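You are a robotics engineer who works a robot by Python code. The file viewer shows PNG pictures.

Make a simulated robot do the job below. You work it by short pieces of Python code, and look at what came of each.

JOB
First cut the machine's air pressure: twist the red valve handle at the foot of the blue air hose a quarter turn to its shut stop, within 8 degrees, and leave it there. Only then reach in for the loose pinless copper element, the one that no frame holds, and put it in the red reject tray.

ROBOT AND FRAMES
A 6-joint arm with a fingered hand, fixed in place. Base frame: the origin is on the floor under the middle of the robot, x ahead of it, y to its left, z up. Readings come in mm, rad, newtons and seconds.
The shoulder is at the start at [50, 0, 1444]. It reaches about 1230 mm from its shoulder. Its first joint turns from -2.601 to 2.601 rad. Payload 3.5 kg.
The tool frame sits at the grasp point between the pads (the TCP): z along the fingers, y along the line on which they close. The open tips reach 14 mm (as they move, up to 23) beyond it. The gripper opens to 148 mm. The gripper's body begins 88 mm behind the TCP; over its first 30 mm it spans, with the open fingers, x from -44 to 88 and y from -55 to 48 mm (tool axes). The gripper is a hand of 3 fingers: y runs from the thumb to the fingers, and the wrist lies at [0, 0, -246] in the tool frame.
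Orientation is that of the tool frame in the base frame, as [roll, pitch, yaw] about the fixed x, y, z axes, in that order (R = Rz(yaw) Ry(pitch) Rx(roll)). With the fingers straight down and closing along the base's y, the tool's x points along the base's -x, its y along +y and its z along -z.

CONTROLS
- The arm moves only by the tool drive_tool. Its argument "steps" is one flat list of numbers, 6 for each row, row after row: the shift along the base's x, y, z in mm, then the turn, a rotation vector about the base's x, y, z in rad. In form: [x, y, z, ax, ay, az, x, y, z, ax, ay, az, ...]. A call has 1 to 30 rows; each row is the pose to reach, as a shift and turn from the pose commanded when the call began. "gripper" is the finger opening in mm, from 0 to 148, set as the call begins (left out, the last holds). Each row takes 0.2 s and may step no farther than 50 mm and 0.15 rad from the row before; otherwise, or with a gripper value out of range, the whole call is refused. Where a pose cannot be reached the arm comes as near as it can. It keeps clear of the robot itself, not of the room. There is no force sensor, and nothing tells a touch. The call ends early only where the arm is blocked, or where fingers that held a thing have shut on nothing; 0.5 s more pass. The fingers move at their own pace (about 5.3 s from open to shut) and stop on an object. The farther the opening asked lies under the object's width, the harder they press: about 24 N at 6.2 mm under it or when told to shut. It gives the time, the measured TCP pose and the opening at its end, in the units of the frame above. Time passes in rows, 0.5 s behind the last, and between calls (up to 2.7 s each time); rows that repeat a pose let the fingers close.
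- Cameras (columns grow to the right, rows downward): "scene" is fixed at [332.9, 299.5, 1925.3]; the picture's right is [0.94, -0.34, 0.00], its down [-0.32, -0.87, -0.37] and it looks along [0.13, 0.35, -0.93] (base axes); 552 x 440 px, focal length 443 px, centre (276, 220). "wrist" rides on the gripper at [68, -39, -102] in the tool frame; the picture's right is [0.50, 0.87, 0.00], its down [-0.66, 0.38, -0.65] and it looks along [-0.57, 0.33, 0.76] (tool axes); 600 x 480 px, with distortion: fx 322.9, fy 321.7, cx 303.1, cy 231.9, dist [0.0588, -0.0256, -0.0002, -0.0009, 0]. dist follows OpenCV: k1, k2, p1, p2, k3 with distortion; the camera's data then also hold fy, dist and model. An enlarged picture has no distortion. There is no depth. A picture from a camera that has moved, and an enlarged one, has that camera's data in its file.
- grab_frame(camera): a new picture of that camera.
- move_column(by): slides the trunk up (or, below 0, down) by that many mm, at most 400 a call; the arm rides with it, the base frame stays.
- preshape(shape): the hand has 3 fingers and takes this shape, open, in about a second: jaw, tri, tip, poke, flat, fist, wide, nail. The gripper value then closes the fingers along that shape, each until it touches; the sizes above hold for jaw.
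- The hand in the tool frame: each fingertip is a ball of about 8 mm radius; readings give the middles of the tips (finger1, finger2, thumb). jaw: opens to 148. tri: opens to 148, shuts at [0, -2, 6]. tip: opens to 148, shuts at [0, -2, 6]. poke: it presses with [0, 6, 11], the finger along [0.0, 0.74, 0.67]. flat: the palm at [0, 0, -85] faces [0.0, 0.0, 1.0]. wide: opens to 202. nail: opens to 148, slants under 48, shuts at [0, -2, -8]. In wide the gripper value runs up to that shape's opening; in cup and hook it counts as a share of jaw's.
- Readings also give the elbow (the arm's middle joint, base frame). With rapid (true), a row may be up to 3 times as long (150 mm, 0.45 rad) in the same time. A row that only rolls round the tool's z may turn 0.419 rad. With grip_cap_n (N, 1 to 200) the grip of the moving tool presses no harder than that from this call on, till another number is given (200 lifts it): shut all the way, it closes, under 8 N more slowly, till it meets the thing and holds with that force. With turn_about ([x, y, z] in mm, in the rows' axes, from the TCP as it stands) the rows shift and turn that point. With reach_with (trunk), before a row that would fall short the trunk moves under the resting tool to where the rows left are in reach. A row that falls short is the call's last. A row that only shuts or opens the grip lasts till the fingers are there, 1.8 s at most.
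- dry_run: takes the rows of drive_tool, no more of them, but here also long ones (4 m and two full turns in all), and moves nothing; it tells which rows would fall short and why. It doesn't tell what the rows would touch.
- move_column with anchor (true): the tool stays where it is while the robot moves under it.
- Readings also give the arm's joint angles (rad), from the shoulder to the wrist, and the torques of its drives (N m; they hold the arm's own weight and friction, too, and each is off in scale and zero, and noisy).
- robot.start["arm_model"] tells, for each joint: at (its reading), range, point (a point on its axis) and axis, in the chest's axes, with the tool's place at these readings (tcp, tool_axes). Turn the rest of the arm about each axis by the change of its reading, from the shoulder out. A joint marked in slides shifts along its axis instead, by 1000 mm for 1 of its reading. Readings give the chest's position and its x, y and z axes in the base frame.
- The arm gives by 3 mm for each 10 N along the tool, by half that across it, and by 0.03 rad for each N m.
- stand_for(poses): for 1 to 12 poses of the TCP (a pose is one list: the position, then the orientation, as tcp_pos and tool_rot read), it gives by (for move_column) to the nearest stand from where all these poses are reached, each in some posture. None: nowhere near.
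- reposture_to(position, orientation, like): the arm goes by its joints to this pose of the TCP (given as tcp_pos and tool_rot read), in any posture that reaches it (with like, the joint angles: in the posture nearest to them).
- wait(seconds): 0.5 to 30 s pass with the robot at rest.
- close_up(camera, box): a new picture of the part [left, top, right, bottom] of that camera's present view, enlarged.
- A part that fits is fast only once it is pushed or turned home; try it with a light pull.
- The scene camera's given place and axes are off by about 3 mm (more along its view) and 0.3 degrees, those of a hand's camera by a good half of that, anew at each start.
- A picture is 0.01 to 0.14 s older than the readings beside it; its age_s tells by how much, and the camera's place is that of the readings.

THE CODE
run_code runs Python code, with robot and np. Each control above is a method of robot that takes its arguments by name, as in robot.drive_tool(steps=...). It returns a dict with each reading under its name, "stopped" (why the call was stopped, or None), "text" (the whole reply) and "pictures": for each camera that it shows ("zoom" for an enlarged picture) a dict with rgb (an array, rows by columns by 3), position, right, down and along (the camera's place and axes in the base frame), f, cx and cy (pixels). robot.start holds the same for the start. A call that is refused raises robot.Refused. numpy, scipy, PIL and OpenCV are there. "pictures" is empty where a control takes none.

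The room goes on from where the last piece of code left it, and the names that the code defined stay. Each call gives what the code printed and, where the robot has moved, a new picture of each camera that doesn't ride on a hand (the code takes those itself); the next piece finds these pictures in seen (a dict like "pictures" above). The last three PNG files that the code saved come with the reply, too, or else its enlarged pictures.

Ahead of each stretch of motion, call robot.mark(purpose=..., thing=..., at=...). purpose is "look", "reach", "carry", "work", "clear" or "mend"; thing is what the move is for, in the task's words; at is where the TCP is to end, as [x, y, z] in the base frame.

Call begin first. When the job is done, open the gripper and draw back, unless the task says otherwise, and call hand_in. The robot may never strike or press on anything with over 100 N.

Request:
begin()

```text
The code runs in /workdir/runs/start0.
clock: 0.0
tcp_pos: [129.7, 542.2, 1197.8]
tool_rot: [3.141, -0.001, -3.141]
finger_gap: 147.8
shape: jaw
fingertips: [[71.4, 41.0, 6.5], [-70.7, 41.9, 6.4], [-0.5, -81.5, 6.2]]
joint angles: [-1.424, 0.0, 0.068, 0.04, 0.0, -1.571, -0.147]
joint torques: [0.03, -0.08, 0.21, -0.15, 0.02, -0.05, 0.0]
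elbow: [114.6, 441.4, 1443.0]
trunk travel left (down, up): [-959.0, 11.0]
chest position: [-0.5, -0.1, 1443.4]
chest axes: [[1.0, -0.0002, 0.0], [0.0002, 1.0, -0.0001], [0.0, 0.0001, 1.0]]
at 0 s; pictures: scene
```

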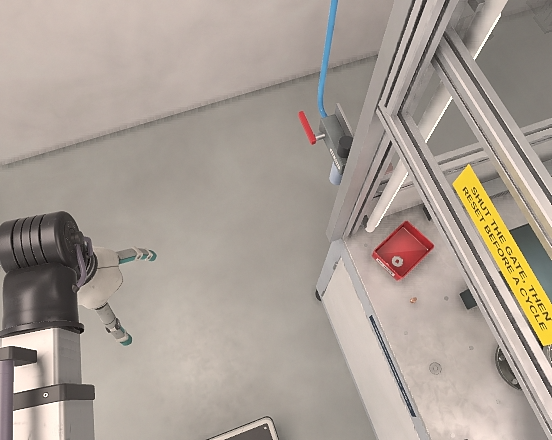

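```python
import json
print(robot.start.keys())
print(robot.start['arm_model'])
print(robot.start['text'])
from PIL import Image
def save(p,name): Image.fromarray(np.asarray(p['rgb']).astype(np.uint8)).save(name)
r=robot.grab_frame(camera='wrist'); p=r['pictures']['wrist']; save(p,'w.png'); print({k:v for k,v in p.items() if k!='rgb'})
w0=p
r=robot.close_up(camera='scene',box=[280,90,380,190]); p=r['pictures']['zoom']; save(p,'z1.png'); print({k:v for k,v in p.items() if k!='rgb'}, p['rgb'].shape)
sv0=p
r=robot.close_up(camera='scene',box=[340,200,552,440]); p=r['pictures']['zoom']; save(p,'z2.png'); print({k:v for k,v in p.items() if k!='rgb'}, p['rgb'].shape)
st0=p
```

```text
dict_keys(['stopped', 'text', 'clock', 'tcp_pos', 'tool_rot', 'finger_gap', 'shape', 'fingertips', 'joint angles', 'joint torques', 'elbow', 'trunk travel left (down, up)', 'chest position', 'chest axes', 'pictures', 'arm_model'])
{'at': [-1.42419, 0.0, 0.0672, 0.04067, 0.0, -1.5708, -0.14643], 'range': [[-2.56563, 2.56563], [0.0, 0.0], [0.0, 0.27925], [0.0, 0.27925], [-2.86234, 2.86234], [-2.00713, 2.00713], [-3.00197, 3.00197]], 'point': [[50.0, -0.2, -109.9], [50.0, -0.2, 0.1], [106.6, 382.9, 0.1], [115.4, 442.9, 0.1], [115.4, 442.9, 0.1], [130.0, 541.8, 0.1], [130.0, 541.8, -64.9]], 'axis': [[0.0, 0.0001, -1.0], [0.0, 0.0, 0.0], [0.146, 0.9893, 0.0002], [0.146, 0.9893, 0.0002], [0.146, 0.9893, 0.0002], [0.9893, -0.146, 0.0], [0.0, 0.0001, -1.0]], 'slides': [False, False, True, True, False, False, False], 'tcp': [130.1, 541.9, -245.5], 'tool_axes': [[-1.0, 0.0002, 0.0], [0.0002, 1.0, 0.0001], [0.0, 0.0001, -1.0]]}
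clock: 0.0
tcp_pos: [129.7, 542.2, 1197.8]
tool_rot: [3.141, -0.001, -3.141]
finger_gap: 147.8
shape: jaw
fingertips: [[71.4, 41.0, 6.5], [-70.7, 41.9, 6.4], [-0.5, -81.5, 6.2]]
joint angles: [-1.424, 0.0, 0.068, 0.04, 0.0, -1.571, -0.147]
joint torques: [0.03, -0.08, 0.21, -0.15, 0.02, -0.05, 0.0]
elbow: [114.6, 441.4, 1443.0]
trunk travel left (down, up): [-959.0, 11.0]
chest position: [-0.5, -0.1, 1443.4]
chest axes: [[1.0, -0.0002, 0.0], [0.0002, 1.0, -0.0001], [0.0, 0.0001, 1.0]]
{'position': array([  61.9,  503. , 1300. ]), 'right': array([-0.5002,  0.8659,  0.0012]), 'down': array([0.6562, 0.3781, 0.653 ]), 'along': array([ 0.565 ,  0.3275, -0.7573]), 'f': 322.9, 'cx': 303.1, 'cy': 231.9, 'fy': 321.7, 'dist': array([ 0.0588, -0.0256, -0.0002, -0.0009,  0.    ]), 'model': 'radial', 'age_s': 0.013}
{'position': array([ 332.9,  299.5, 1925.3]), 'right': array([ 0.9401, -0.3409,  0.    ]), 'down': array([-0.3168, -0.8734, -0.3698]), 'along': array([ 0.1261,  0.3476, -0.9291]), 'f': 1950.7, 'cx': 38.4, 'cy': 572.0, 'age_s': 0.032} (440, 552, 3)
{'position': array([ 332.9,  299.5, 1925.3]), 'right': array([ 0.9401, -0.3409,  0.    ]), 'down': array([-0.3168, -0.8734, -0.3698]), 'along': array([ 0.1261,  0.3476, -0.9291]), 'f': 812.8, 'cx': 46.0, 'cy': 36.7, 'age_s': 0.032} (440, 552, 3)
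at 0 s; pictures: w.png, z1.png, z2.png
```

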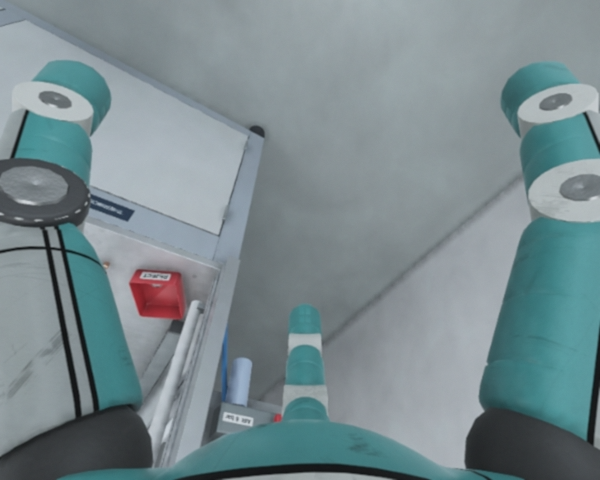

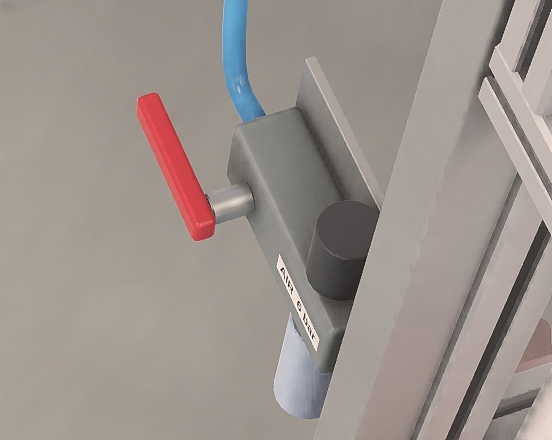

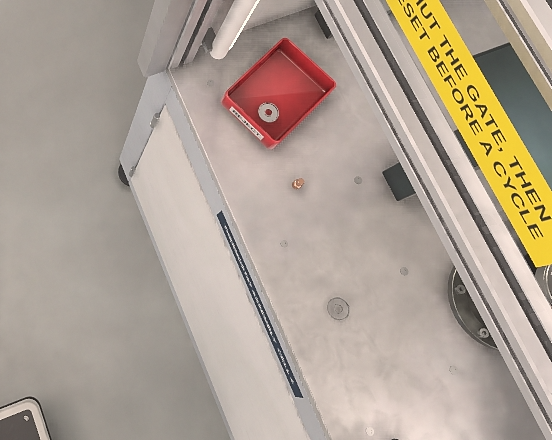

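```python
def zoom(cam,box,name):
    r=robot.close_up(camera=cam,box=box); p=r['pictures']['zoom']; save(p,name); return p
sc0=zoom('scene',[393,284,433,316],'z1.png')
wv0=zoom('wrist',[195,340,315,440],'z2.png')
wt0=zoom('wrist',[85,230,225,342],'z3.png')
for p in (sc0,wv0,wt0): print({k:v for k,v in p.items() if k!='rgb'}, p['rgb'].shape)
```

```text
{'position': array([ 332.9,  299.5, 1925.3]), 'right': array([ 0.9401, -0.3409,  0.    ]), 'down': array([-0.3168, -0.8734, -0.3698]), 'along': array([ 0.1261,  0.3476, -0.9291]), 'f': 6095.8, 'cx': -1607.7, 'cy': -880.0, 'age_s': 0.032} (440, 552, 3)
{'position': array([  61.9,  503. , 1300. ]), 'right': array([-0.5002,  0.8659,  0.0012]), 'down': array([0.6562, 0.3781, 0.653 ]), 'along': array([ 0.565 ,  0.3275, -0.7573]), 'f': 1581.5, 'cx': 532.2, 'cy': -525.1, 'age_s': 0.013} (479, 600, 3)
{'position': array([  61.9,  503. , 1300. ]), 'right': array([-0.5002,  0.8659,  0.0012]), 'down': array([0.6562, 0.3781, 0.653 ]), 'along': array([ 0.565 ,  0.3275, -0.7573]), 'f': 1388.1, 'cx': 924.4, 'cy': 8.0, 'age_s': 0.013} (479, 600, 3)
at 0 s; pictures: z1.png, z2.png, z3.png
```

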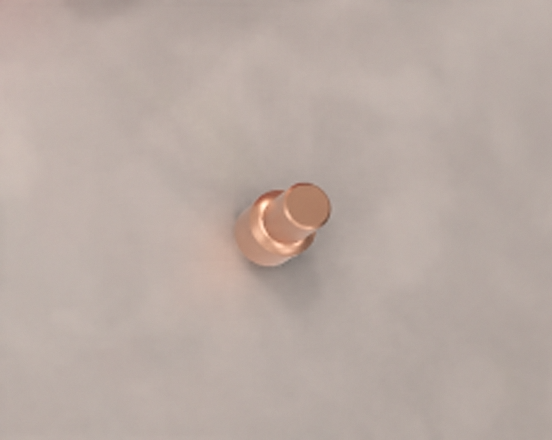

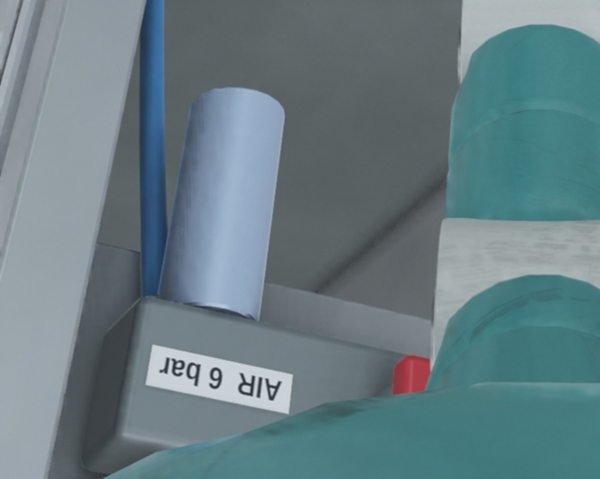

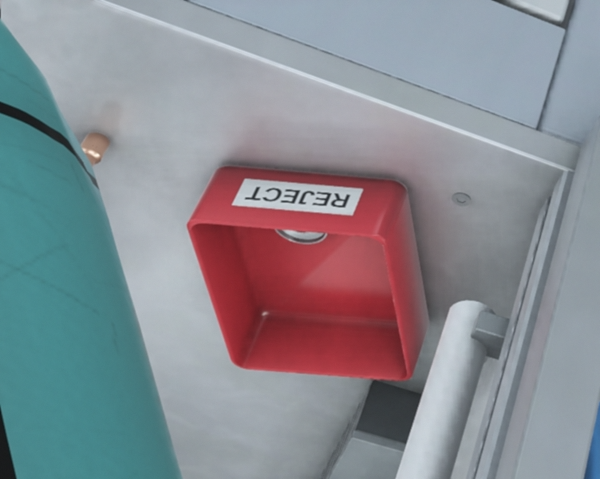

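```python
import cv2
from scipy.spatial.transform import Rotation as Rot
np.set_printoptions(precision=3,suppress=True,linewidth=150)
def ray(p,u,v):
    if p.get('dist') is not None:
        K=np.array([[p['f'],0,p['cx']],[0,p.get('fy',p['f']),p['cy']],[0,0,1]])
        x,y=cv2.undistortPoints(np.array([[[u,v]]],float),K,np.array(p['dist']))[0,0]
    else:
        x=(u-p['cx'])/p['f']; y=(v-p['cy'])/p['f']
    d=np.array(p['along'])+x*np.array(p['right'])+y*np.array(p['down'])
    return np.array(p['position'],float), d/np.linalg.norm(d)
def tri(*obs):
    A=np.zeros((3,3));b=np.zeros(3);rs=[ray(*o) for o in obs]
    for o,d in rs:
        M=np.eye(3)-np.outer(d,d);A+=M;b+=M@o
    X=np.linalg.solve(A,b)
    return X,[round(float(np.linalg.norm(np.cross(X-o,d))),1) for o,d in rs]
def onz(p,u,v,z):
    o,d=ray(p,u,v); return o+d*(z-o[2])/d[2]
def proj(p,X):
    d=np.array(X,float)-p['position']; z=d@p['along']; x=d@p['right']/z; y=d@p['down']/z
    if p.get('dist') is not None:
        k1,k2,p1,p2,k3=p['dist']; r2=x*x+y*y; s=1+k1*r2+k2*r2*r2
        x,y=x*s+2*p1*x*y+p2*(r2+2*x*x), y*s+p1*(r2+2*y*y)+2*p2*x*y
    return np.array([p['cx']+p['f']*x,p['cy']+p.get('fy',p['f'])*y])
print('copper base',tri((sc0,268,234),(wt0,97,146)))
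print('label corners')
print(tri((sv0,281,255),(wv0,289,414)))
print(tri((sv0,277,269),(wv0,293,375)))
print(tri((sv0,320,337),(wv0,146,385)))
print(tri((sv0,316,352),(wv0,152,345)))
print('tray rim')
print(tri((st0,223,95),(wt0,383,238)))
print(tri((st0,276,143),(wt0,190,223)))
print(tri((st0,336,83),(wt0,237,367)))
print(tri((st0,284,37),(wt0,410,379)))
print('table corner',tri((st0,169,69),(wt0,572,170)))
print('screw',tri((st0,210,83),(wt0,461,199)))
s1=zoom('scene',[290,100,350,150],'z1.png')
s2=zoom('scene',[300,0,552,230],'z2.png')
s3=zoom('scene',[440,280,552,440],'z3.png')
```

```text
copper base (array([738.043, 393.353, 795.365]), [0.4, 0.4])
label corners
(array([ 611.587,  724.614, 1102.499]), [1.6, 1.6])
(array([ 610.698,  724.138, 1090.702]), [1.7, 1.7])
(array([ 611.853,  675.09 , 1102.72 ]), [0.2, 0.2])
(array([ 610.873,  674.115, 1090.798]), [0.7, 0.7])
tray rim
(array([684.709, 540.335, 834.27 ]), [0.3, 0.3])
(array([724.788, 452.123, 832.651]), [0.4, 0.4])
(array([842.836, 501.198, 832.139]), [1.0, 1.0])
(array([804.819, 589.98 , 832.162]), [0.6, 0.6])
table corner (array([642.027, 616.414, 785.26 ]), [1.2, 1.2])
screw (array([688.058, 572.327, 791.605]), [0.5, 0.5])
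at 0 s; pictures: z1.png, z2.png, z3.png
```

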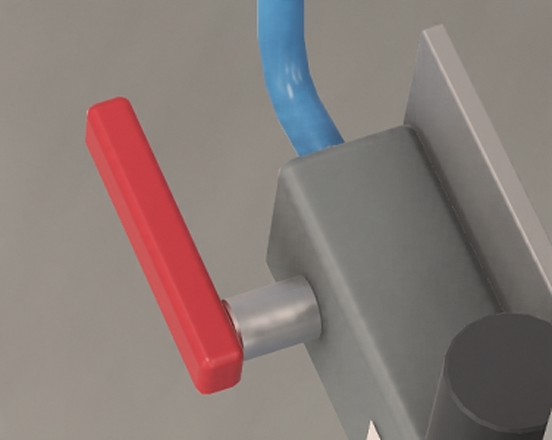

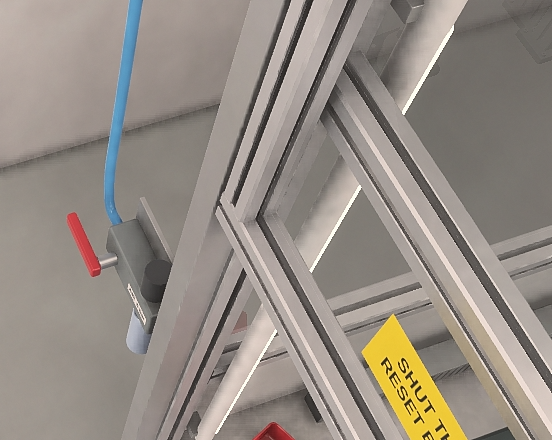

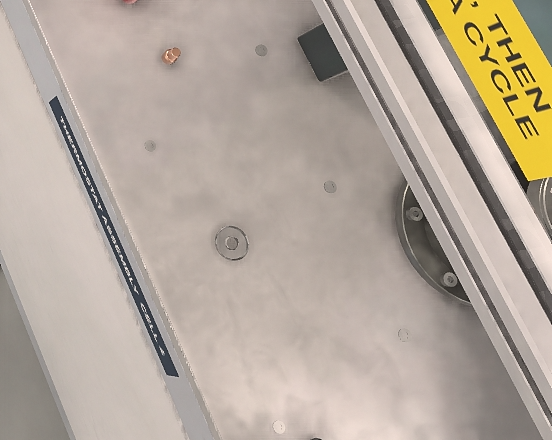

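```python
def onx(p,u,v,x):
    o,d=ray(p,u,v); return o+d*(x-o[0])/d[0]
def ony(p,u,v,y):
    o,d=ray(p,u,v); return o+d*(y-o[1])/d[1]
print('stem base', onx(s1,301,275,611),onx(s1,318,339,611),onx(s1,309,307,611))
c=(onx(s1,301,275,611)+onx(s1,318,339,611))/2
print(c)
print('stem end',onz(s1,234,330,c[2]))
for z in (c[2]+7,c[2]+9):
  print('handle top', [onz(s1,*uv,z) for uv in [(90,106),(128,96),(243,353),(205,366)]])
print('table edge',[onz(st0,*uv,791) for uv in [(170,69),(225,195),(303,374),(331,438)]])
S0=robot.start['pictures']['scene']
print('gate lower edge?',[[onx(S0,*uv,x) for uv in [(377,110),(551,430)]] for x in (620,640,660)])
print('yellow',[[onx(S0,*uv,x) for uv in [(453,185),(470,164),(541,345)]] for x in (620,640,660)])
print('handle in wrist', onx(wv0,393,368,570),onx(wv0,408,355,570),onx(wv0,393,368,580),onx(wv0,408,355,580))
w1=zoom('wrist',[255,400,305,440],'z1.png')
w2=zoom('wrist',[130,280,330,480],'z2.png')
s4=zoom('scene',[310,170,440,290],'z3.png')
```

```text
stem base [ 611.     767.827 1102.048] [ 611.     754.335 1093.036] [ 611.     761.329 1097.205]
[ 611.     761.081 1097.542]
stem end [ 590.996  761.322 1097.542]
handle top [array([ 579.139,  830.368, 1104.542]), array([ 589.18 ,  829.909, 1104.542]), array([ 588.453,  750.611, 1104.542]), array([ 578.383,  750.357, 1104.542])]
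handle top [array([ 578.539,  829.074, 1106.542]), array([ 588.555,  828.616, 1106.542]), array([ 587.83 ,  749.511, 1106.542]), array([ 577.785,  749.258, 1106.542])]
table edge [array([641.693, 613.044, 791.   ]), array([640.444, 415.548, 791.   ]), array([638.734, 171.001, 791.   ]), array([638.315,  92.213, 791.   ])]
gate lower edge? [[array([ 620.   ,  633.037, 1351.416]), array([ 620.   ,  156.968, 1358.363])], [array([ 640.   ,  656.272, 1311.438]), array([ 640.   ,  147.039, 1318.869])], [array([ 660.   ,  679.507, 1271.46 ]), array([ 660.   ,  137.11 , 1279.375])]]
yellow [[array([ 620.   ,  452.433, 1434.559]), array([ 620.   ,  452.982, 1486.654]), array([ 620.   ,  250.369, 1429.799])], [array([ 640.   ,  463.087, 1400.373]), array([ 640.   ,  463.674, 1456.097]), array([ 640.   ,  246.946, 1395.282])], [array([ 660.   ,  473.741, 1366.187]), array([ 660.   ,  474.366, 1425.54 ]), array([ 660.   ,  243.523, 1360.764])]]
handle in wrist [ 570.     744.087 1098.416] [ 570.     749.284 1093.5  ] [ 580.     748.832 1094.448] [ 580.     754.131 1089.436]
at 0 s; pictures: z1.png, z2.png, z3.png
```

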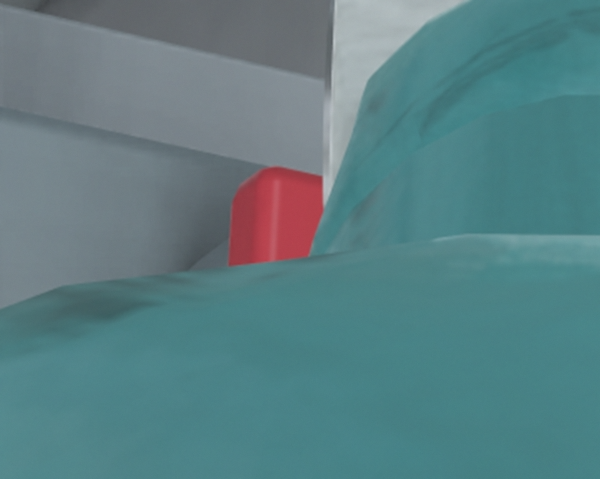

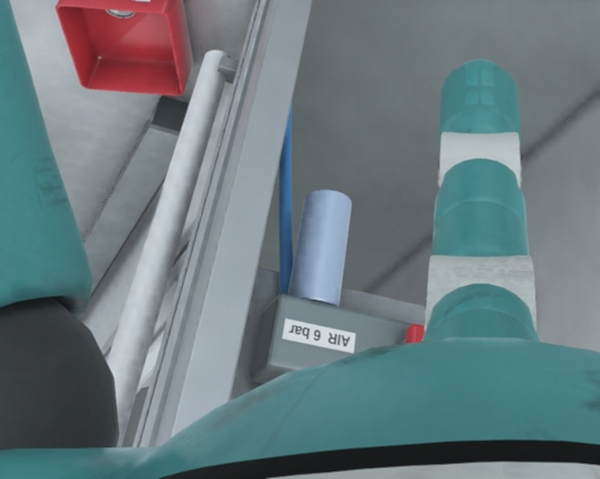

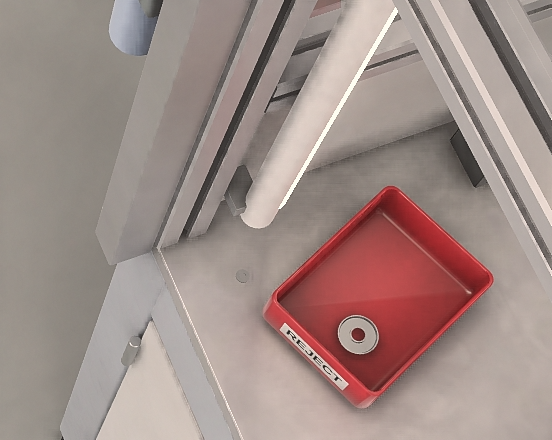

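```python
from scipy.spatial.transform import Slerp
cur={'p':np.array([130.,542.,1198.]),'R':Rot.from_matrix(np.array([[-1,0,0],[0,1,0],[0,0,-1.]]))}
def Rcols(x,y,z): return Rot.from_matrix(np.array([x,y,z],float).T)
RA=Rcols([0,1,0],[0,0,1],[1,0,0]); RB=Rcols([0,-1,0],[0,0,-1],[1,0,0])
def rows(poses):
    out=[]
    for p,R in poses:
        out+=list(np.array(p,float)-cur['p'])+list((R*cur['R'].inv()).as_rotvec())
    return [float(v) for v in out]
def line(p1,R1,n,p0=None,R0=None,ease=True):
    p0=cur['p'] if p0 is None else np.array(p0,float); R0=cur['R'] if R0 is None else R0
    s=Slerp([0,1],Rot.concatenate([R0,R1])); out=[]
    for i in range(1,n+1):
        t=i/n
        if ease: t=0.5*t+0.5*(t*t*(3-2*t))
        out.append((p0+(np.array(p1,float)-p0)*t,s(min(t,1))))
    return out
for nm,R in (('A',RA),('B',RB)):
    r=robot.dry_run(steps=rows(line([490,801,1097],R,20)))
    print(nm,r['text']); print({k:v for k,v in r.items() if k not in('text','pictures')})
    print(robot.stand_for(poses=[[580,801,1097]+list(R.as_euler('xyz'))])['text'])
o,d=ray(sc0,307,205); b=onz(sc0,268,234,792); print(b, onx(sc0,307,205,b[0]), onx(sc0,283,222,b[0]))
```

```text
A would fall short: row 1, 2, 3, 4, 5, 6, 7, 8, 9, 10, 11, 12, 13, 14, 15, 16, 17, 18, 19, 20 (row 1: the arm can't take that pose from this posture; short by 7.0 mm and 0.035 rad; no clear posture reaches the last pose from here; with reach_with the robot looks for a place from which the rows are in reach)
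fingertips at the last pose, as now bent (base frame): [[496.0, 872.0, 1138.0], [496.0, 730.0, 1138.0], [496.0, 801.0, 1015.0]]
{'stopped': None, 'would fall short': "row 1, 2, 3, 4, 5, 6, 7, 8, 9, 10, 11, 12, 13, 14, 15, 16, 17, 18, 19, 20 (row 1: the arm can't take that pose from this posture; short by 7.0 mm and 0.035 rad; no clear posture reaches the last pose from here; with reach_with the robot looks for a place from which the rows are in reach)", 'fingertips at the last pose, as now bent (base frame)': [[496.0, 872.0, 1138.0], [496.0, 730.0, 1138.0], [496.0, 801.0, 1015.0]]}
by: None
B would fall short: row 1, 2, 3, 4, 5, 6, 7, 8, 9, 10, 11, 12, 13, 14, 15, 16, 17, 18, 19, 20 (row 1: the arm can't take that pose from this posture; short by 7.0 mm and 0.035 rad; no clear posture reaches the last pose from here; with reach_with the robot looks for a place from which the rows are in reach)
fingertips at the last pose, as now bent (base frame): [[496.0, 730.0, 1056.0], [496.0, 872.0, 1056.0], [496.0, 801.0, 1179.0]]
{'stopped': None, 'would fall short': "row 1, 2, 3, 4, 5, 6, 7, 8, 9, 10, 11, 12, 13, 14, 15, 16, 17, 18, 19, 20 (row 1: the arm can't take that pose from this posture; short by 7.0 mm and 0.035 rad; no clear posture reaches the last pose from here; with reach_with the robot looks for a place from which the rows are in reach)", 'fingertips at the last pose, as now bent (base frame)': [[496.0, 730.0, 1056.0], [496.0, 872.0, 1056.0], [496.0, 801.0, 1179.0]]}
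by: None
[739.378 393.981 792.   ] [739.378 394.232 817.314] [739.378 394.204 802.056]
at 0 s; pictures: scene
```

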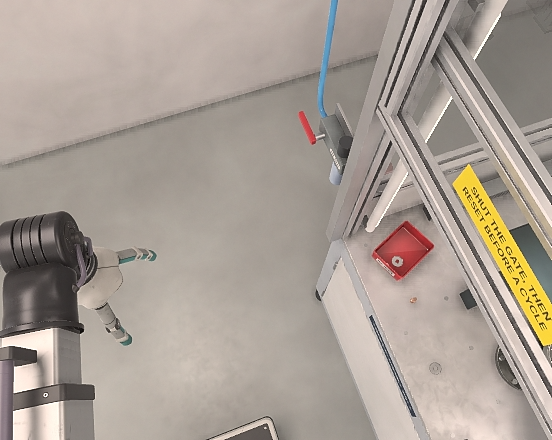

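```python
def dr(steps):
    try:
        r=robot.dry_run(steps=[float(v) for v in steps]); return r['text'].split('\nfingertips')[0]
    except robot.Refused as e: return 'REFUSED '+str(e)
for s in ([0,0,0,0,0,0],[0,0,-3,0,0,0],[0,0,-10,0,0,0],[0,0,-30,0,0,0],[0,0,-50,0,0,0],[0,0,-100,0,0,0],[0,0,-300,0,0,0],[30,0,0,0,0,0],[0,30,0,0,0,0],[200,200,0,0,0,0],[0,0,0,0,0,0.5],[0,0,0,0,-0.05,0],[0,0,0,0.05,0,0],[0,0,0,0,-0.3,0],[246,0,246,0,-1.5708,0],[450,250,246,0,-1.5708,0]):
    print(s,dr(s))
for pose in ([130,542,1000,3.1416,0,3.1416],[738,393,810,3.1416,0,3.1416],[580,801,1097,1.5708,0,1.5708],[580,801,1097,-1.5708,0,-1.5708],[580,801,1443,1.5708,0,1.5708]):
    print(pose,robot.stand_for(poses=[pose])['text'])
```

```text
[0, 0, 0, 0, 0, 0] every row is in reach
[0, 0, -3, 0, 0, 0] every row is in reach
[0, 0, -10, 0, 0, 0] would fall short: row 1 (row 1: the arm can't take that pose from this posture; short by 10.0 mm and 0.0 rad; no clear posture reaches the last pose from here; with reach_with the robot looks for a place from which the rows are in reach)
[0, 0, -30, 0, 0, 0] would fall short: row 1 (row 1: the arm can't take that pose from this posture; short by 30.0 mm and 0.0 rad; no clear posture reaches the last pose from here; with reach_with the robot looks for a place from which the rows are in reach)
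[0, 0, -50, 0, 0, 0] would fall short: row 1 (row 1: the arm can't take that pose from this posture; short by 49.0 mm and 0.0 rad; the last pose is in reach with the trunk moved by -50.0 mm; with reach_with the robot looks for a place from which the rows are in reach)
[0, 0, -100, 0, 0, 0] would fall short: row 1 (row 1: the arm can't take that pose from this posture; short by 99.0 mm and 0.0 rad; the last pose is in reach with the trunk moved by -100.0 mm; with reach_with the robot looks for a place from which the rows are in reach)
[0, 0, -300, 0, 0, 0] would fall short: row 1 (row 1: the arm can't take that pose from this posture; short by 299.0 mm and 0.0 rad; the last pose is in reach with the trunk moved by -300.0 mm; with reach_with the robot looks for a place from which the rows are in reach)
[30, 0, 0, 0, 0, 0] every row is in reach
[0, 30, 0, 0, 0, 0] every row is in reach
[200, 200, 0, 0, 0, 0] every row is in reach
[0, 0, 0, 0, 0, 0.5] every row is in reach
[0, 0, 0, 0, -0.05, 0] every row is in reach
[0, 0, 0, 0.05, 0, 0] every row is in reach
[0, 0, 0, 0, -0.3, 0] would fall short: row 1 (row 1: the arm can't take that pose from this posture; short by 2.0 mm and 0.157 rad; no clear posture reaches the last pose from here; it does with the tool turned by [0.0, 0.262, 0.0] rad about the base axes; with reach_with the robot looks for a place from which the rows are in reach)
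[246, 0, 246, 0, -1.5708, 0] would fall short: row 1 (row 1: the arm can't take that pose from this posture; short by 347.0 mm and 1.571 rad; another posture of the arm reaches the last pose; with reach_with the robot looks for a place from which the rows are in reach)
[450, 250, 246, 0, -1.5708, 0] would fall short: row 1 (row 1: the arm can't take that pose from this posture; short by 568.0 mm and 1.553 rad; another posture of the arm reaches the last pose; with reach_with the robot looks for a place from which the rows are in reach)
[130, 542, 1000, 3.1416, 0, 3.1416] by: None
[738, 393, 810, 3.1416, 0, 3.1416] by: None
[580, 801, 1097, 1.5708, 0, 1.5708] by: None
[580, 801, 1097, -1.5708, 0, -1.5708] by: None
[580, 801, 1443, 1.5708, 0, 1.5708] by: 0.0
at 0 s; pictures: scene
```

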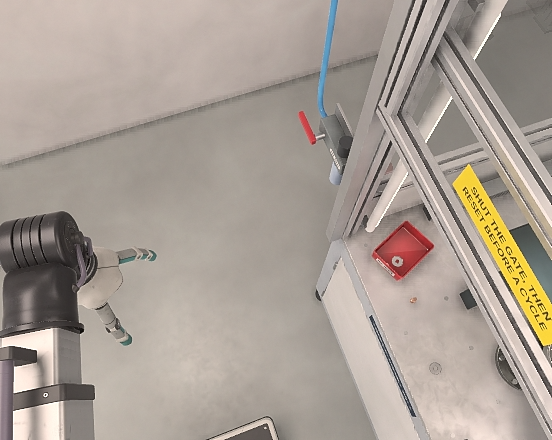

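```python
AM=robot.start['arm_model']; q0=np.array(AM['at'])
def fk(q,chest_z):
    R=Rot.from_matrix(np.array(AM['tool_axes']).T); p=np.array(AM['tcp'],float)
    for i in range(6,-1,-1):
        a=np.array(AM['axis'][i],float); d=q[i]-q0[i]
        if np.linalg.norm(a)<.5: continue
        a/=np.linalg.norm(a)
        if AM['slides'][i]: p=p+a*1000*d
        else:
            r=Rot.from_rotvec(a*d); c=np.array(AM['point'][i]); p=c+r.apply(p-c); R=r*R
    return p+[0,0,chest_z],R
from scipy.optimize import least_squares
def ik(p,R,qs):
    def mk(x): return np.array([x[0],0,x[1]/2,x[1]/2,x[2],x[3],x[4]])
    def f(x):
        pp,RR=fk(mk(x),x[5]*1000); return np.r_[(pp-p)/250,(RR*R.inv()).as_rotvec()]
    s=least_squares(f,[qs[0],qs[2]+qs[3],qs[4],qs[5],qs[6],1.1]); return mk(s.x),s.x[5]*1000,s.cost
L=245.6
piv=np.array([583.5,761.,1097.5])
def valve_pose(ang,off=36.,depth=-3.,back=0.):
    t=np.arcsin(off/L); R=Rot.from_rotvec([0,0,t])*RB
    p=piv+[depth,off,0]-back*R.apply([0,0,1])
    T=Rot.from_rotvec([ang,0,0]); return piv+T.apply(p-piv),T*R
qs=np.array([-1.2,0,.2,.2,-1.57,-1.2,1.5])
for sg in (1,-1):
  for s7 in (1,-1):
    print(ik(*valve_pose(0),np.array([-1.2,0,.2,.2,sg*1.57,-1.2,s7*1.5])))
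q=ik(*valve_pose(0),qs)[0]
for a in (0,30,60,90):
    q,h,c=ik(*valve_pose(np.radians(a)),q); print(a,q,h,valve_pose(np.radians(a))[0])
q=ik(*valve_pose(0),qs)[0]
for a in (-30,-60,-90):
    q,h,c=ik(*valve_pose(np.radians(a)),q); print(a,q,h)
```

```text
(array([-1.209,  0.   ,  0.187,  0.187,  1.571,  1.063,  1.57 ]), np.float64(1097.4185245464175), np.float64(1.7978181445184383e-30))
(array([-1.21 ,  0.   ,  0.187,  0.187,  4.712, -1.062, -1.571]), np.float64(1097.4078700892387), np.float64(4.295522171340735e-25))
(array([-1.21 ,  0.   ,  0.187,  0.187, -1.571, -1.062, -1.571]), np.float64(1097.407870089242), np.float64(2.6996565531415825e-31))
(array([-1.21 ,  0.   ,  0.187,  0.187, -1.571, -1.062, -1.571]), np.float64(1097.4078700974562), np.float64(4.699603099137176e-21))
0 [-1.21   0.     0.187  0.187 -1.571 -1.062 -1.571] 1097.4078701033013 [ 580.5  797.  1097.5]
30 [-1.209  0.     0.187  0.187 -1.654 -1.083 -1.013] 1097.3455535351197 [ 580.5    792.177 1115.5  ]
60 [-1.209  0.     0.187  0.187 -1.711 -1.139 -0.47 ] 1097.2781240887884 [ 580.5    779.    1128.677]
90 [-1.21   0.     0.187  0.187 -1.728 -1.214  0.055] 1097.2235892067636 [ 580.5  761.  1133.5]
-30 [-1.21   0.     0.187  0.187 -1.488 -1.083 -2.129] 1097.4482567606644
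-60 [-1.21   0.     0.187  0.187 -1.431 -1.139 -2.673] 1097.4557403096253
-90 [-1.21   0.     0.187  0.187 -1.414 -1.214 -3.197] 1097.4283218205198
at 0 s; pictures: none, as the robot has not moved
```

```python
def show(r):
    print(r['stopped'],{k:r[k] for k in ('tcp_pos','tool_rot','finger_gap','fingertips','joint angles','joint torques','chest position') if k in r})
def sync(r):
    cur['p']=np.array(r['tcp_pos'],float); cur['R']=Rot.from_euler('xyz',r['tool_rot']); cur['q']=np.array(r['joint angles']); cur['h']=r['chest position'][2]
pp,RR=valve_pose(0,back=75)
robot.mark(purpose='reach',thing='red valve handle',at=[float(v) for v in pp])
r=robot.move_column(by=-346); show(r); sync(r)
def jpath(qa,qb,h,n):
    out=[]
    for i in range(1,n+1):
        t=i/n; t=0.3*t+0.7*t*t*(3-2*t); out.append(fk(qa+(qb-qa)*t,h))
    return out
def check(P):
    p,R=cur['p'],cur['R']; m=[0,0]
    for a,b in P:
        m[0]=max(m[0],np.linalg.norm(a-p)); m[1]=max(m[1],(b*R.inv()).magnitude()); p,R=a,b
    return m
qb,h,c=ik(pp,RR,qs)
P=jpath(cur['q'],qb,cur['h'],22)
print(np.array([p for p,R in P]),check(P)); print(dr(rows(P)))
```

```text
None {'tcp_pos': [130.7, 542.7, 852.4], 'tool_rot': [3.141, -0.001, -3.141], 'finger_gap': 147.8, 'fingertips': [[71.4, 41.0, 6.5], [-70.7, 41.9, 6.4], [-0.5, -81.5, 6.2]], 'joint angles': [-1.424, 0.0, 0.068, 0.04, 0.0, -1.571, -0.145], 'joint torques': [-0.09, -0.09, 0.24, -0.23, 0.01, -0.04, 0.0], 'chest position': [-1.5, 1.3, 1097.8]}
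[[ 139.171  546.688  852.407]
 [ 152.113  553.434  852.926]
 [ 168.642  561.93   854.21 ]
 [ 188.318  571.905  856.647]
 [ 210.647  583.098  860.616]
 [ 235.073  595.262  866.448]
 [ 260.988  608.177  874.396]
 [ 287.743  621.647  884.6  ]
 [ 314.673  635.507  897.071]
 [ 341.132  649.612  911.683]
 [ 366.524  663.839  928.175]
 [ 390.333  678.072  946.166]
 [ 412.149  692.196  965.181]
 [ 431.685  706.083  984.686]
 [ 448.779  719.589 1004.119]
 [ 463.39   732.544 1022.926]
 [ 475.581  744.748 1040.591]
 [ 485.491  755.978 1056.653]
 [ 493.315  765.986 1070.719]
 [ 499.263  774.507 1082.459]
 [ 503.54   781.271 1091.596]
 [ 506.31   786.007 1097.888]] [np.float64(33.45343153615324), 0.14189574223423188]
every row is in reach
at 4 s; pictures: scene
```

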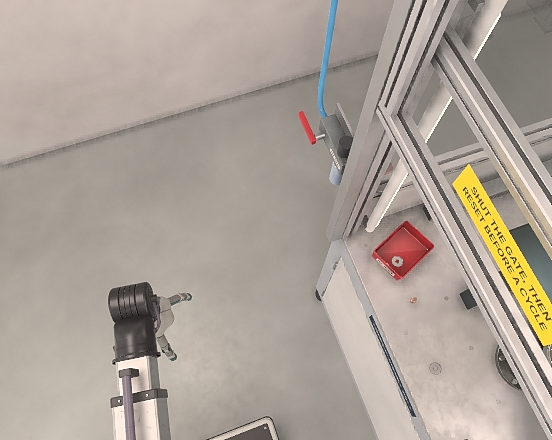

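```python
def go(P,**kw):
    r=robot.drive_tool(steps=rows(P),**kw); show(r)
    cur['p'],cur['R']=np.array(P[-1][0],float),P[-1][1]; cur['q']=np.array(r['joint angles']); cur['h']=r['chest position'][2]
    print('err',np.array(r['tcp_pos'])-cur['p'],(Rot.from_euler('xyz',r['tool_rot'])*cur['R'].inv()).as_rotvec())
    if r['stopped']: print(r['text']); sync(r)
    return r
def wrist(name='w.png'):
    p=robot.grab_frame(camera='wrist')['pictures']['wrist']; save(p,name); return p
r=go(P,gripper=64)
wa=wrist()
c=proj(wa,[580,785,1097]); print(c)
wa1=zoom('wrist',[int(c[0]-110),int(c[1]-100),int(c[0]+110),int(c[1]+76)],'z1.png')
sa1=zoom('scene',[220,70,370,190],'z2.png')
```

```text
None {'tcp_pos': [505.1, 785.1, 1097.2], 'tool_rot': [-1.57, -0.002, -1.423], 'finger_gap': 63.2, 'fingertips': [[35.6, 20.3, 6.2], [-35.7, 19.8, 6.3], [0.4, -39.5, 5.6]], 'joint angles': [-1.293, 0.0, 0.182, 0.157, -1.571, -1.147, -1.571], 'joint torques': [-0.09, -0.08, -0.29, -0.04, -0.73, 0.05, 0.03], 'chest position': [-1.5, 1.3, 1097.6]}
err [-1.21  -0.907 -0.688] [-0.002 -0.001  0.001]
[313.621 117.248]
at 9 s; pictures: scene, w.png, z1.png, z2.png
```

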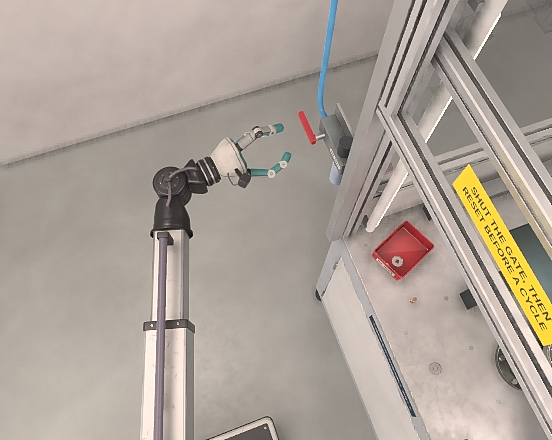

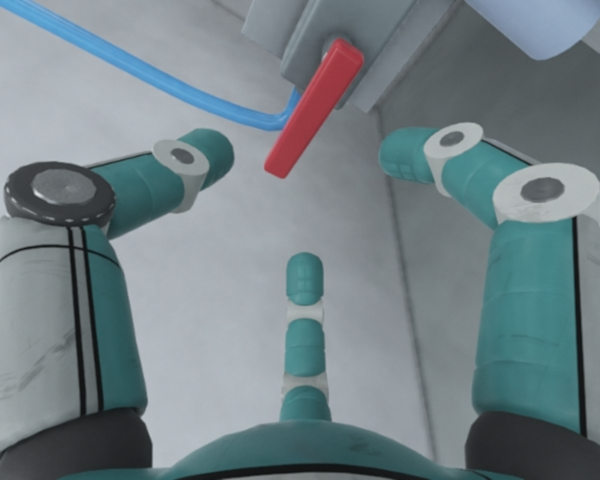

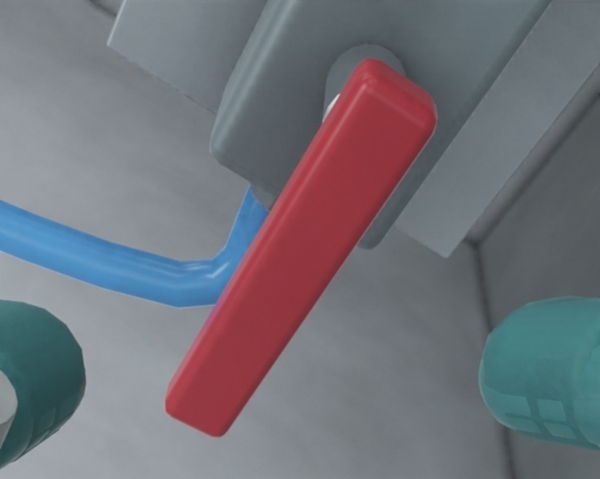

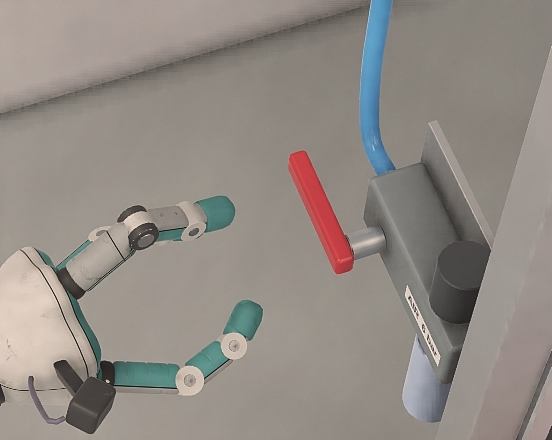

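```python
def redmask(p,seed=None):
    a=np.asarray(p['rgb']).astype(int); m=((a[...,0]-a[...,1]>45)&(a[...,0]-a[...,2]>30)).astype(np.uint8)
    n,l,st,_=cv2.connectedComponentsWithStats(m); k=1+np.argmax(st[1:,4]); return l==k
dirs=np.array([[np.cos(t),np.sin(t)] for t in np.linspace(0,2*np.pi,72,endpoint=False)])
def support(m):
    v,u=np.nonzero(m); return (np.c_[u,v]@dirs.T).max(0)
sph=np.random.RandomState(0).randn(400,3); sph/=np.linalg.norm(sph,axis=1)[:,None]
def projn(p,X):
    d=X-p['position']; z=d@p['along']; return np.c_[p['cx']+p['f']*(d@p['right'])/z,p['cy']+p['f']*(d@p['down'])/z]
def boxpts(c,s,rr,ang=0):
    cs=np.array([[i,j,k] for i in(-1,1) for j in(-1,1) for k in(-1,1)])*(np.array(s)/2-rr)
    return c+(Rot.from_rotvec([ang,0,0]).apply(cs)[:,None]+rr*sph[None]).reshape(-1,3)
views=[(s1,support(redmask(s1))),(wa1,support(redmask(wa1)))]
def f(x):
    X=boxpts(x[:3],x[3:6],2.0,x[6]); return np.concatenate([((projn(p,X)@dirs.T).max(0)-s)*np.linalg.norm(x[:3]-p['position'])/p['f'] for p,s in views])
s=least_squares(f,[583,790,1097,10,80,14,0]); print(s.x,np.abs(s.fun).max(),s.fun.std()); hb=s.x
print('stem',tri((s1,309,307),(wa1,364,83)))
for uv in [(325,85),(337,57),(368,44),(395,55),(404,72)]: print(onx(wa1,*uv,611))
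for t in r['fingertips']:
    X=np.array(r['tcp_pos'])+Rot.from_euler('xyz',r['tool_rot']).apply(t); print(X,proj(sa1,X),proj(wa,X))
```

```text
[ 582.861  789.56  1099.089   10.694   82.372   15.611   -0.003] 1.1083191141846678 0.43814404124194717
stem (array([ 610.042,  759.255, 1100.088]), [0.4, 0.4])
[ 611.     763.531 1106.284]
[ 611.     757.962 1106.978]
[ 611.     752.898 1103.022]
[ 611.     751.771 1097.377]
[ 611.     753.348 1094.061]
[ 516.497  750.763 1076.976] [237.802 317.325] [400.168 158.732]
[ 506.096  821.302 1077.334] [181.598 226.837] [301.912 272.003]
[ 510.655  785.603 1136.705] [208.754 217.092] [209.467 161.458]
at 9 s; pictures: none, as the robot has not moved
```

```python
piv=np.array([583.,760.,1099.]); WZ=1097.9
def valve_pose(ang,off=40.,side=-5.3,x=579.0,back=0.):
    T=Rot.from_rotvec([ang,0,0]); p=np.array([x,piv[1],piv[2]])+T.apply([0,off,side])
    dy,dz=p[1]-piv[1],p[2]-WZ; z=np.array([np.sqrt(L*L-dy*dy-dz*dz),dy,dz])/L
    y=T.apply([0,0,-1]); xx=np.cross(y,z); xx/=np.linalg.norm(xx); y=np.cross(z,xx)
    return p-[back,0,0],Rcols(xx,y,z)
sync(r); WZ=(cur['p']-L*cur['R'].apply([0,0,1]))[2]; print(WZ)
pg,Rg=valve_pose(0)
P=line(pg,Rg,7); print(pg,check(P),dr(rows(P)))
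robot.mark(purpose='reach',thing='red valve handle',at=[float(v) for v in pg])
r=go(P)
r=go([(pg,Rg)],gripper=0)
wb=wrist(); sb=zoom('scene',[265,90,355,162],'z1.png')
for t in r['fingertips']: print(np.array(r['tcp_pos'])+Rot.from_euler('xyz',r['tool_rot']).apply(t))
```

```text
1097.0044225509996
[ 579.   800.  1093.7] [np.float64(13.421482803613324), 0.0038006708453694753] every row is in reach
None {'tcp_pos': [579.7, 800.3, 1093.4], 'tool_rot': [-1.584, -0.001, -1.406], 'finger_gap': 63.2, 'fingertips': [[35.6, 20.3, 6.2], [-35.7, 19.8, 6.3], [0.4, -39.5, 5.6]], 'joint angles': [-1.21, 0.0, 0.197, 0.175, -1.557, -1.045, -1.58], 'joint torques': [-0.39, -0.08, -0.34, -0.28, -0.65, 0.04, 0.01], 'chest position': [-1.4, 1.3, 1097.6]}
err [ 0.7  0.3 -0.3] [-0.001 -0.     0.001]
None {'tcp_pos': [584.7, 799.9, 1092.6], 'tool_rot': [-1.586, -0.001, -1.406], 'finger_gap': 12.6, 'fingertips': [[5.1, 2.8, 5.3], [-5.8, 3.5, 4.9], [0.4, -17.0, 4.9]], 'joint angles': [-1.206, 0.0, 0.199, 0.176, -1.555, -1.042, -1.58], 'joint torques': [-3.79, -0.11, -3.14, -3.22, -0.89, -0.04, -0.04], 'chest position': [-0.1, 1.0, 1097.2]}
err [ 5.7 -0.1 -1.1] [-0.001  0.002  0.001]
[ 590.723  795.729 1089.725]
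[ 588.53   806.413 1089.02 ]
[ 589.851  800.368 1109.524]
at 14 s; pictures: scene, w.png, z1.png
```

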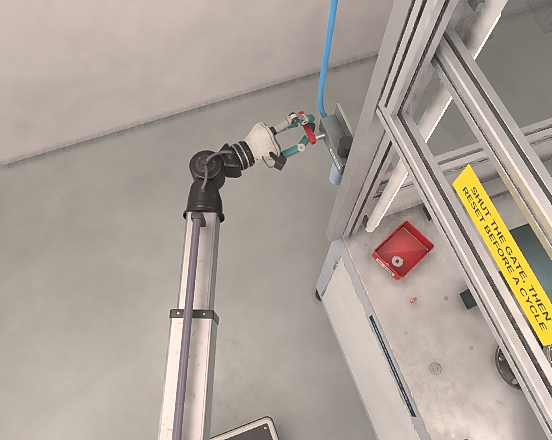

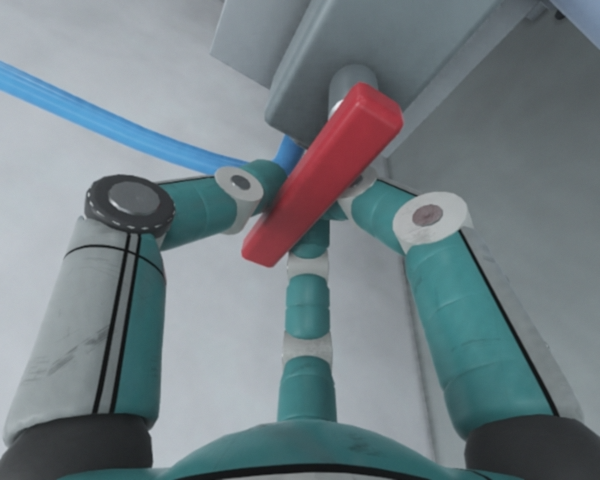

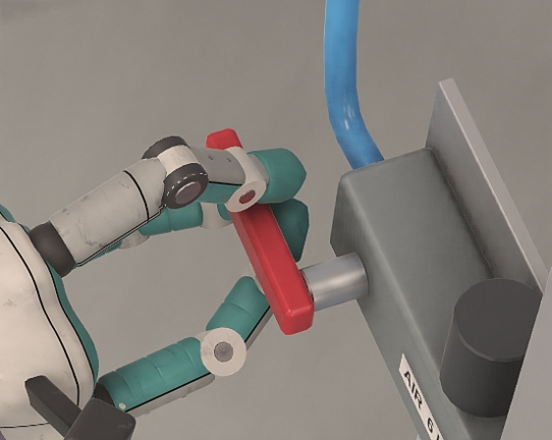

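```python
pe,Re=valve_pose(np.pi/2,x=582)
robot.mark(purpose='work',thing='red valve handle',at=[float(v) for v in pe])
P=[valve_pose(np.radians(a),x=x) for a,x in ((3,580),(7,581),(12,582))]
r=go(P)
wb=wrist(); sb=zoom('scene',[265,90,355,162],'z1.png')
for t in r['fingertips']: print(np.array(r['tcp_pos'])+Rot.from_euler('xyz',r['tool_rot']).apply(t))
```

```text
None {'tcp_pos': [586.8, 802.7, 1100.4], 'tool_rot': [-1.552, 0.211, -1.402], 'finger_gap': 11.1, 'fingertips': [[5.2, 1.2, 4.4], [1.3, 11.4, 2.8], [0.0, -10.4, 1.9]], 'joint angles': [-1.203, 0.0, 0.199, 0.176, -1.593, -1.037, -1.346], 'joint torques': [-6.02, -0.09, -5.48, -5.86, -3.12, -0.27, -0.15], 'chest position': [1.5, 0.7, 1096.9]}
err [ 4.8    2.472 -1.732] [0.004 0.003 0.   ]
[ 591.974  798.661 1098.219]
[ 589.585  804.296 1089.034]
[ 588.847  800.832 1110.602]
at 15 s; pictures: scene, w.png, z1.png
```

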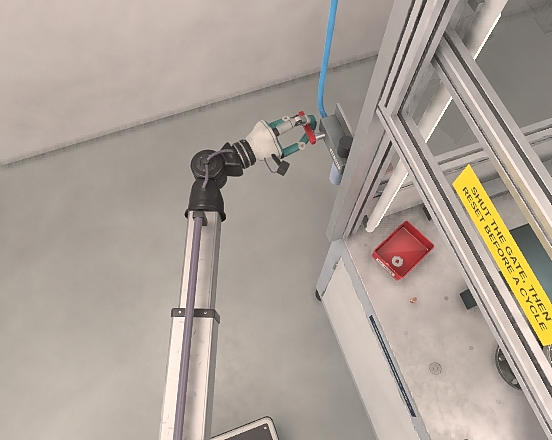

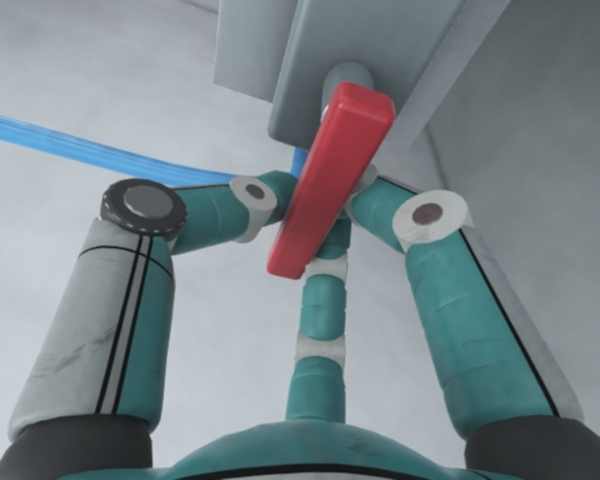

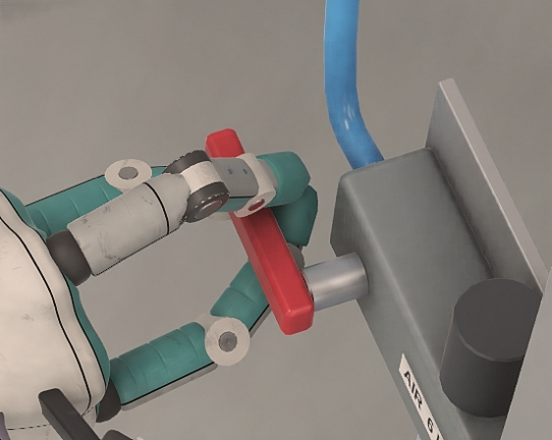

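```python
def valve_pose2(ang,roll,off=40.,side=-5.3,x=584.0):
    T=Rot.from_rotvec([np.radians(ang),0,0]); p=np.array([x,piv[1],piv[2]])+T.apply([0,off,side])
    dy,dz=p[1]-piv[1],p[2]-WZ; z=np.array([np.sqrt(L*L-dy*dy-dz*dz),dy,dz])/L
    y=Rot.from_rotvec([np.radians(roll),0,0]).apply([0,0,-1]); xx=np.cross(y,z); xx/=np.linalg.norm(xx); y=np.cross(z,xx)
    return p,Rcols(xx,y,z)
pe,Re=valve_pose2(-90,-78)
robot.mark(purpose='work',thing='red valve handle',at=[float(v) for v in pe])
P=[valve_pose2(a,a,x=x) for a,x in ((7,582.5),(1,583),(-5,583.5),(-11,584),(-16,584))]
r=go(P)
wb=wrist(); sb=zoom('scene',[265,90,355,162],'z1.png')
for t in r['fingertips']: print(np.array(r['tcp_pos'])+Rot.from_euler('xyz',r['tool_rot']).apply(t))
```

```text
None {'tcp_pos': [589.4, 797.4, 1083.0], 'tool_rot': [-1.627, -0.257, -1.401], 'finger_gap': 9.9, 'fingertips': [[4.1, -0.1, 3.9], [0.1, 9.2, 3.1], [0.4, -11.9, 3.3]], 'joint angles': [-1.199, 0.0, 0.199, 0.176, -1.508, -1.045, -1.859], 'joint torques': [-7.35, -0.09, -3.74, -3.85, -1.2, 0.03, -0.47], 'chest position': [1.0, 1.0, 1096.4]}
err [5.4  0.41 0.12] [ 0.019 -0.     0.003]
[ 593.919  794.121 1083.927]
[ 592.36   795.396 1073.973]
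[ 592.869  800.619 1094.413]
at 17 s; pictures: scene, w.png, z1.png
```

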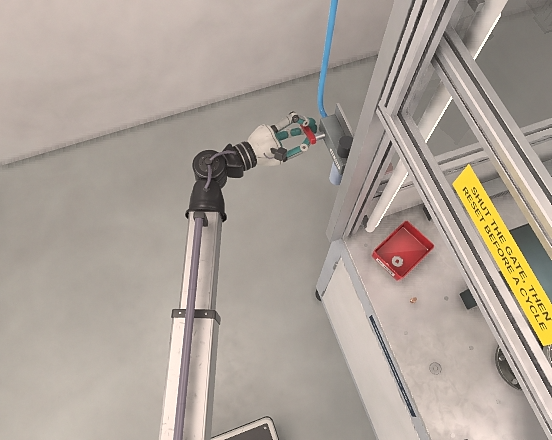

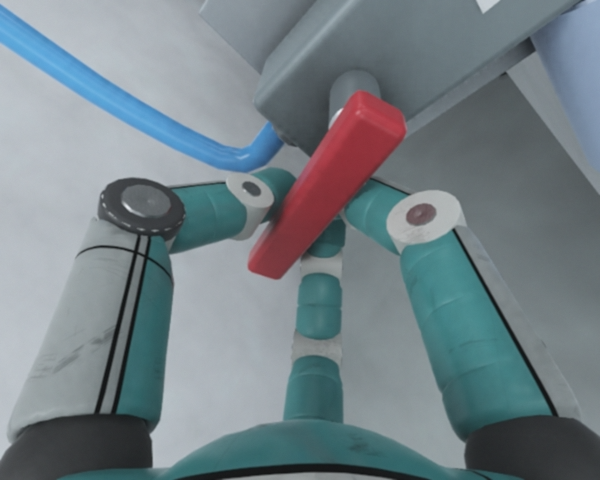

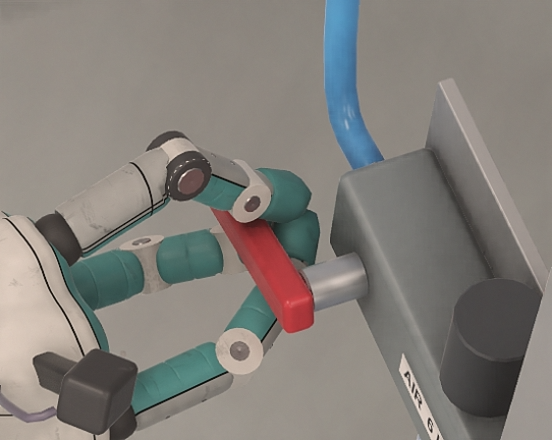

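```python
A=np.linspace(-16,-93,13)[1:]; Rl=np.linspace(-16,-76,13)[1:]
P=[valve_pose2(a,b) for a,b in zip(A,Rl)]
q=cur['q']
for p,R in P:
    q,h,c=ik(p,R,q)
print(q,h,check(P)); t=dr(rows(P)); print(t)
if t.startswith('every row') and q[6]>-2.99:
    r=go(P)
    wb=wrist(); sb=zoom('scene',[265,90,355,162],'z1.png')
    for t in r['fingertips']: print(np.array(r['tcp_pos'])+Rot.from_euler('xyz',r['tool_rot']).apply(t))
```

```text
[-1.205  0.     0.187  0.187 -1.408 -1.239 -2.958] 1096.9490781822592 [np.float64(4.516469364450585), 0.0880639962406471]
every row is in reach
None {'tcp_pos': [589.6, 756.4, 1056.3], 'tool_rot': [-2.157, -1.283, -1.032], 'finger_gap': 9.8, 'fingertips': [[4.7, -3.0, 3.3], [2.3, 6.0, 3.6], [0.4, -11.9, 3.3]], 'joint angles': [-1.199, 0.0, 0.199, 0.178, -1.405, -1.232, -2.953], 'joint torques': [-4.91, -0.11, -7.47, -8.06, -0.96, -1.1, -0.05], 'chest position': [1.0, 1.4, 1096.4]}
err [ 5.6    3.786 -3.032] [0.005 0.004 0.002]
[ 593.737  758.071 1060.998]
[ 593.099  749.923 1056.521]
[ 593.689  767.747 1058.979]
at 20 s; pictures: scene, w.png, z1.png
```

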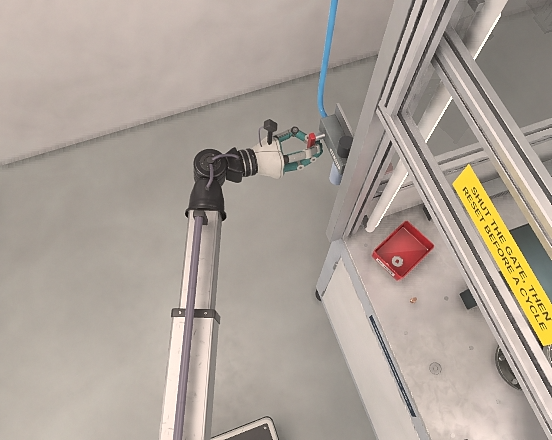

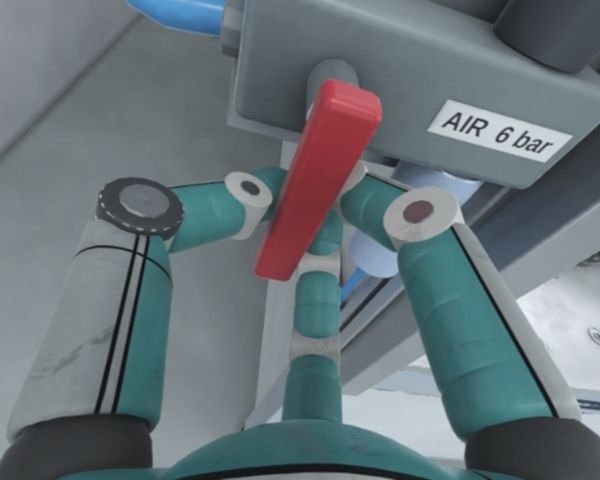

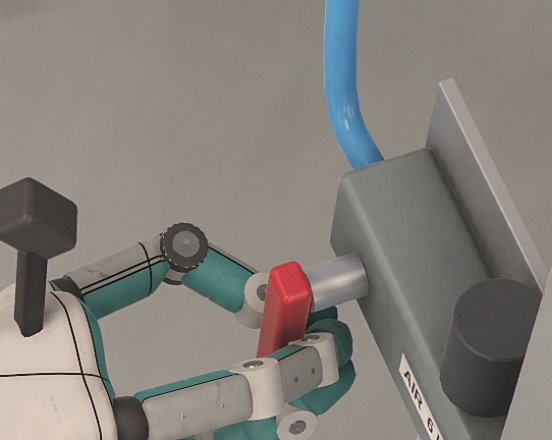

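```python
def handle_angle(p,a0=-1.5):
    sp=support(redmask(p))
    def f(x):
        c=np.array([hb[0],x[1],x[2]])+Rot.from_rotvec([x[0],0,0]).apply([0,hb[1]-760,0])
        X=boxpts(c,hb[3:6],2.0,x[0]); return ((projn(p,X)@dirs.T).max(0)-sp)*np.linalg.norm(c-p['position'])/p['f']
    s=least_squares(f,[a0,760,1099]); return np.degrees(s.x[0]),s.x[1:],s.fun.std()
z=zoom('wrist',[170,60,470,300],'z1.png'); print(handle_angle(z))
print([onx(wb,*uv,610.5) for uv in [(446,99),(572,137),(547,163),(428,131)]])
print([onx(wb,*uv,578) for uv in [(329,104),(375,118),(288,281),(256,274)]])
```

```text
(np.float64(-86.87778804686937), array([ 757.368, 1099.67 ]), np.float64(0.46636674618765417))
[array([ 610.5  ,  718.668, 1105.823]), array([ 610.5  ,  665.759, 1105.351]), array([ 610.5  ,  664.615, 1093.294]), array([ 610.5  ,  717.576, 1093.398])]
[array([ 578.   ,  763.239, 1109.583]), array([ 578.   ,  750.916, 1109.297]), array([ 578.   ,  753.185, 1026.667]), array([ 578.   ,  767.647, 1028.155])]
at 20 s; pictures: z1.png
```

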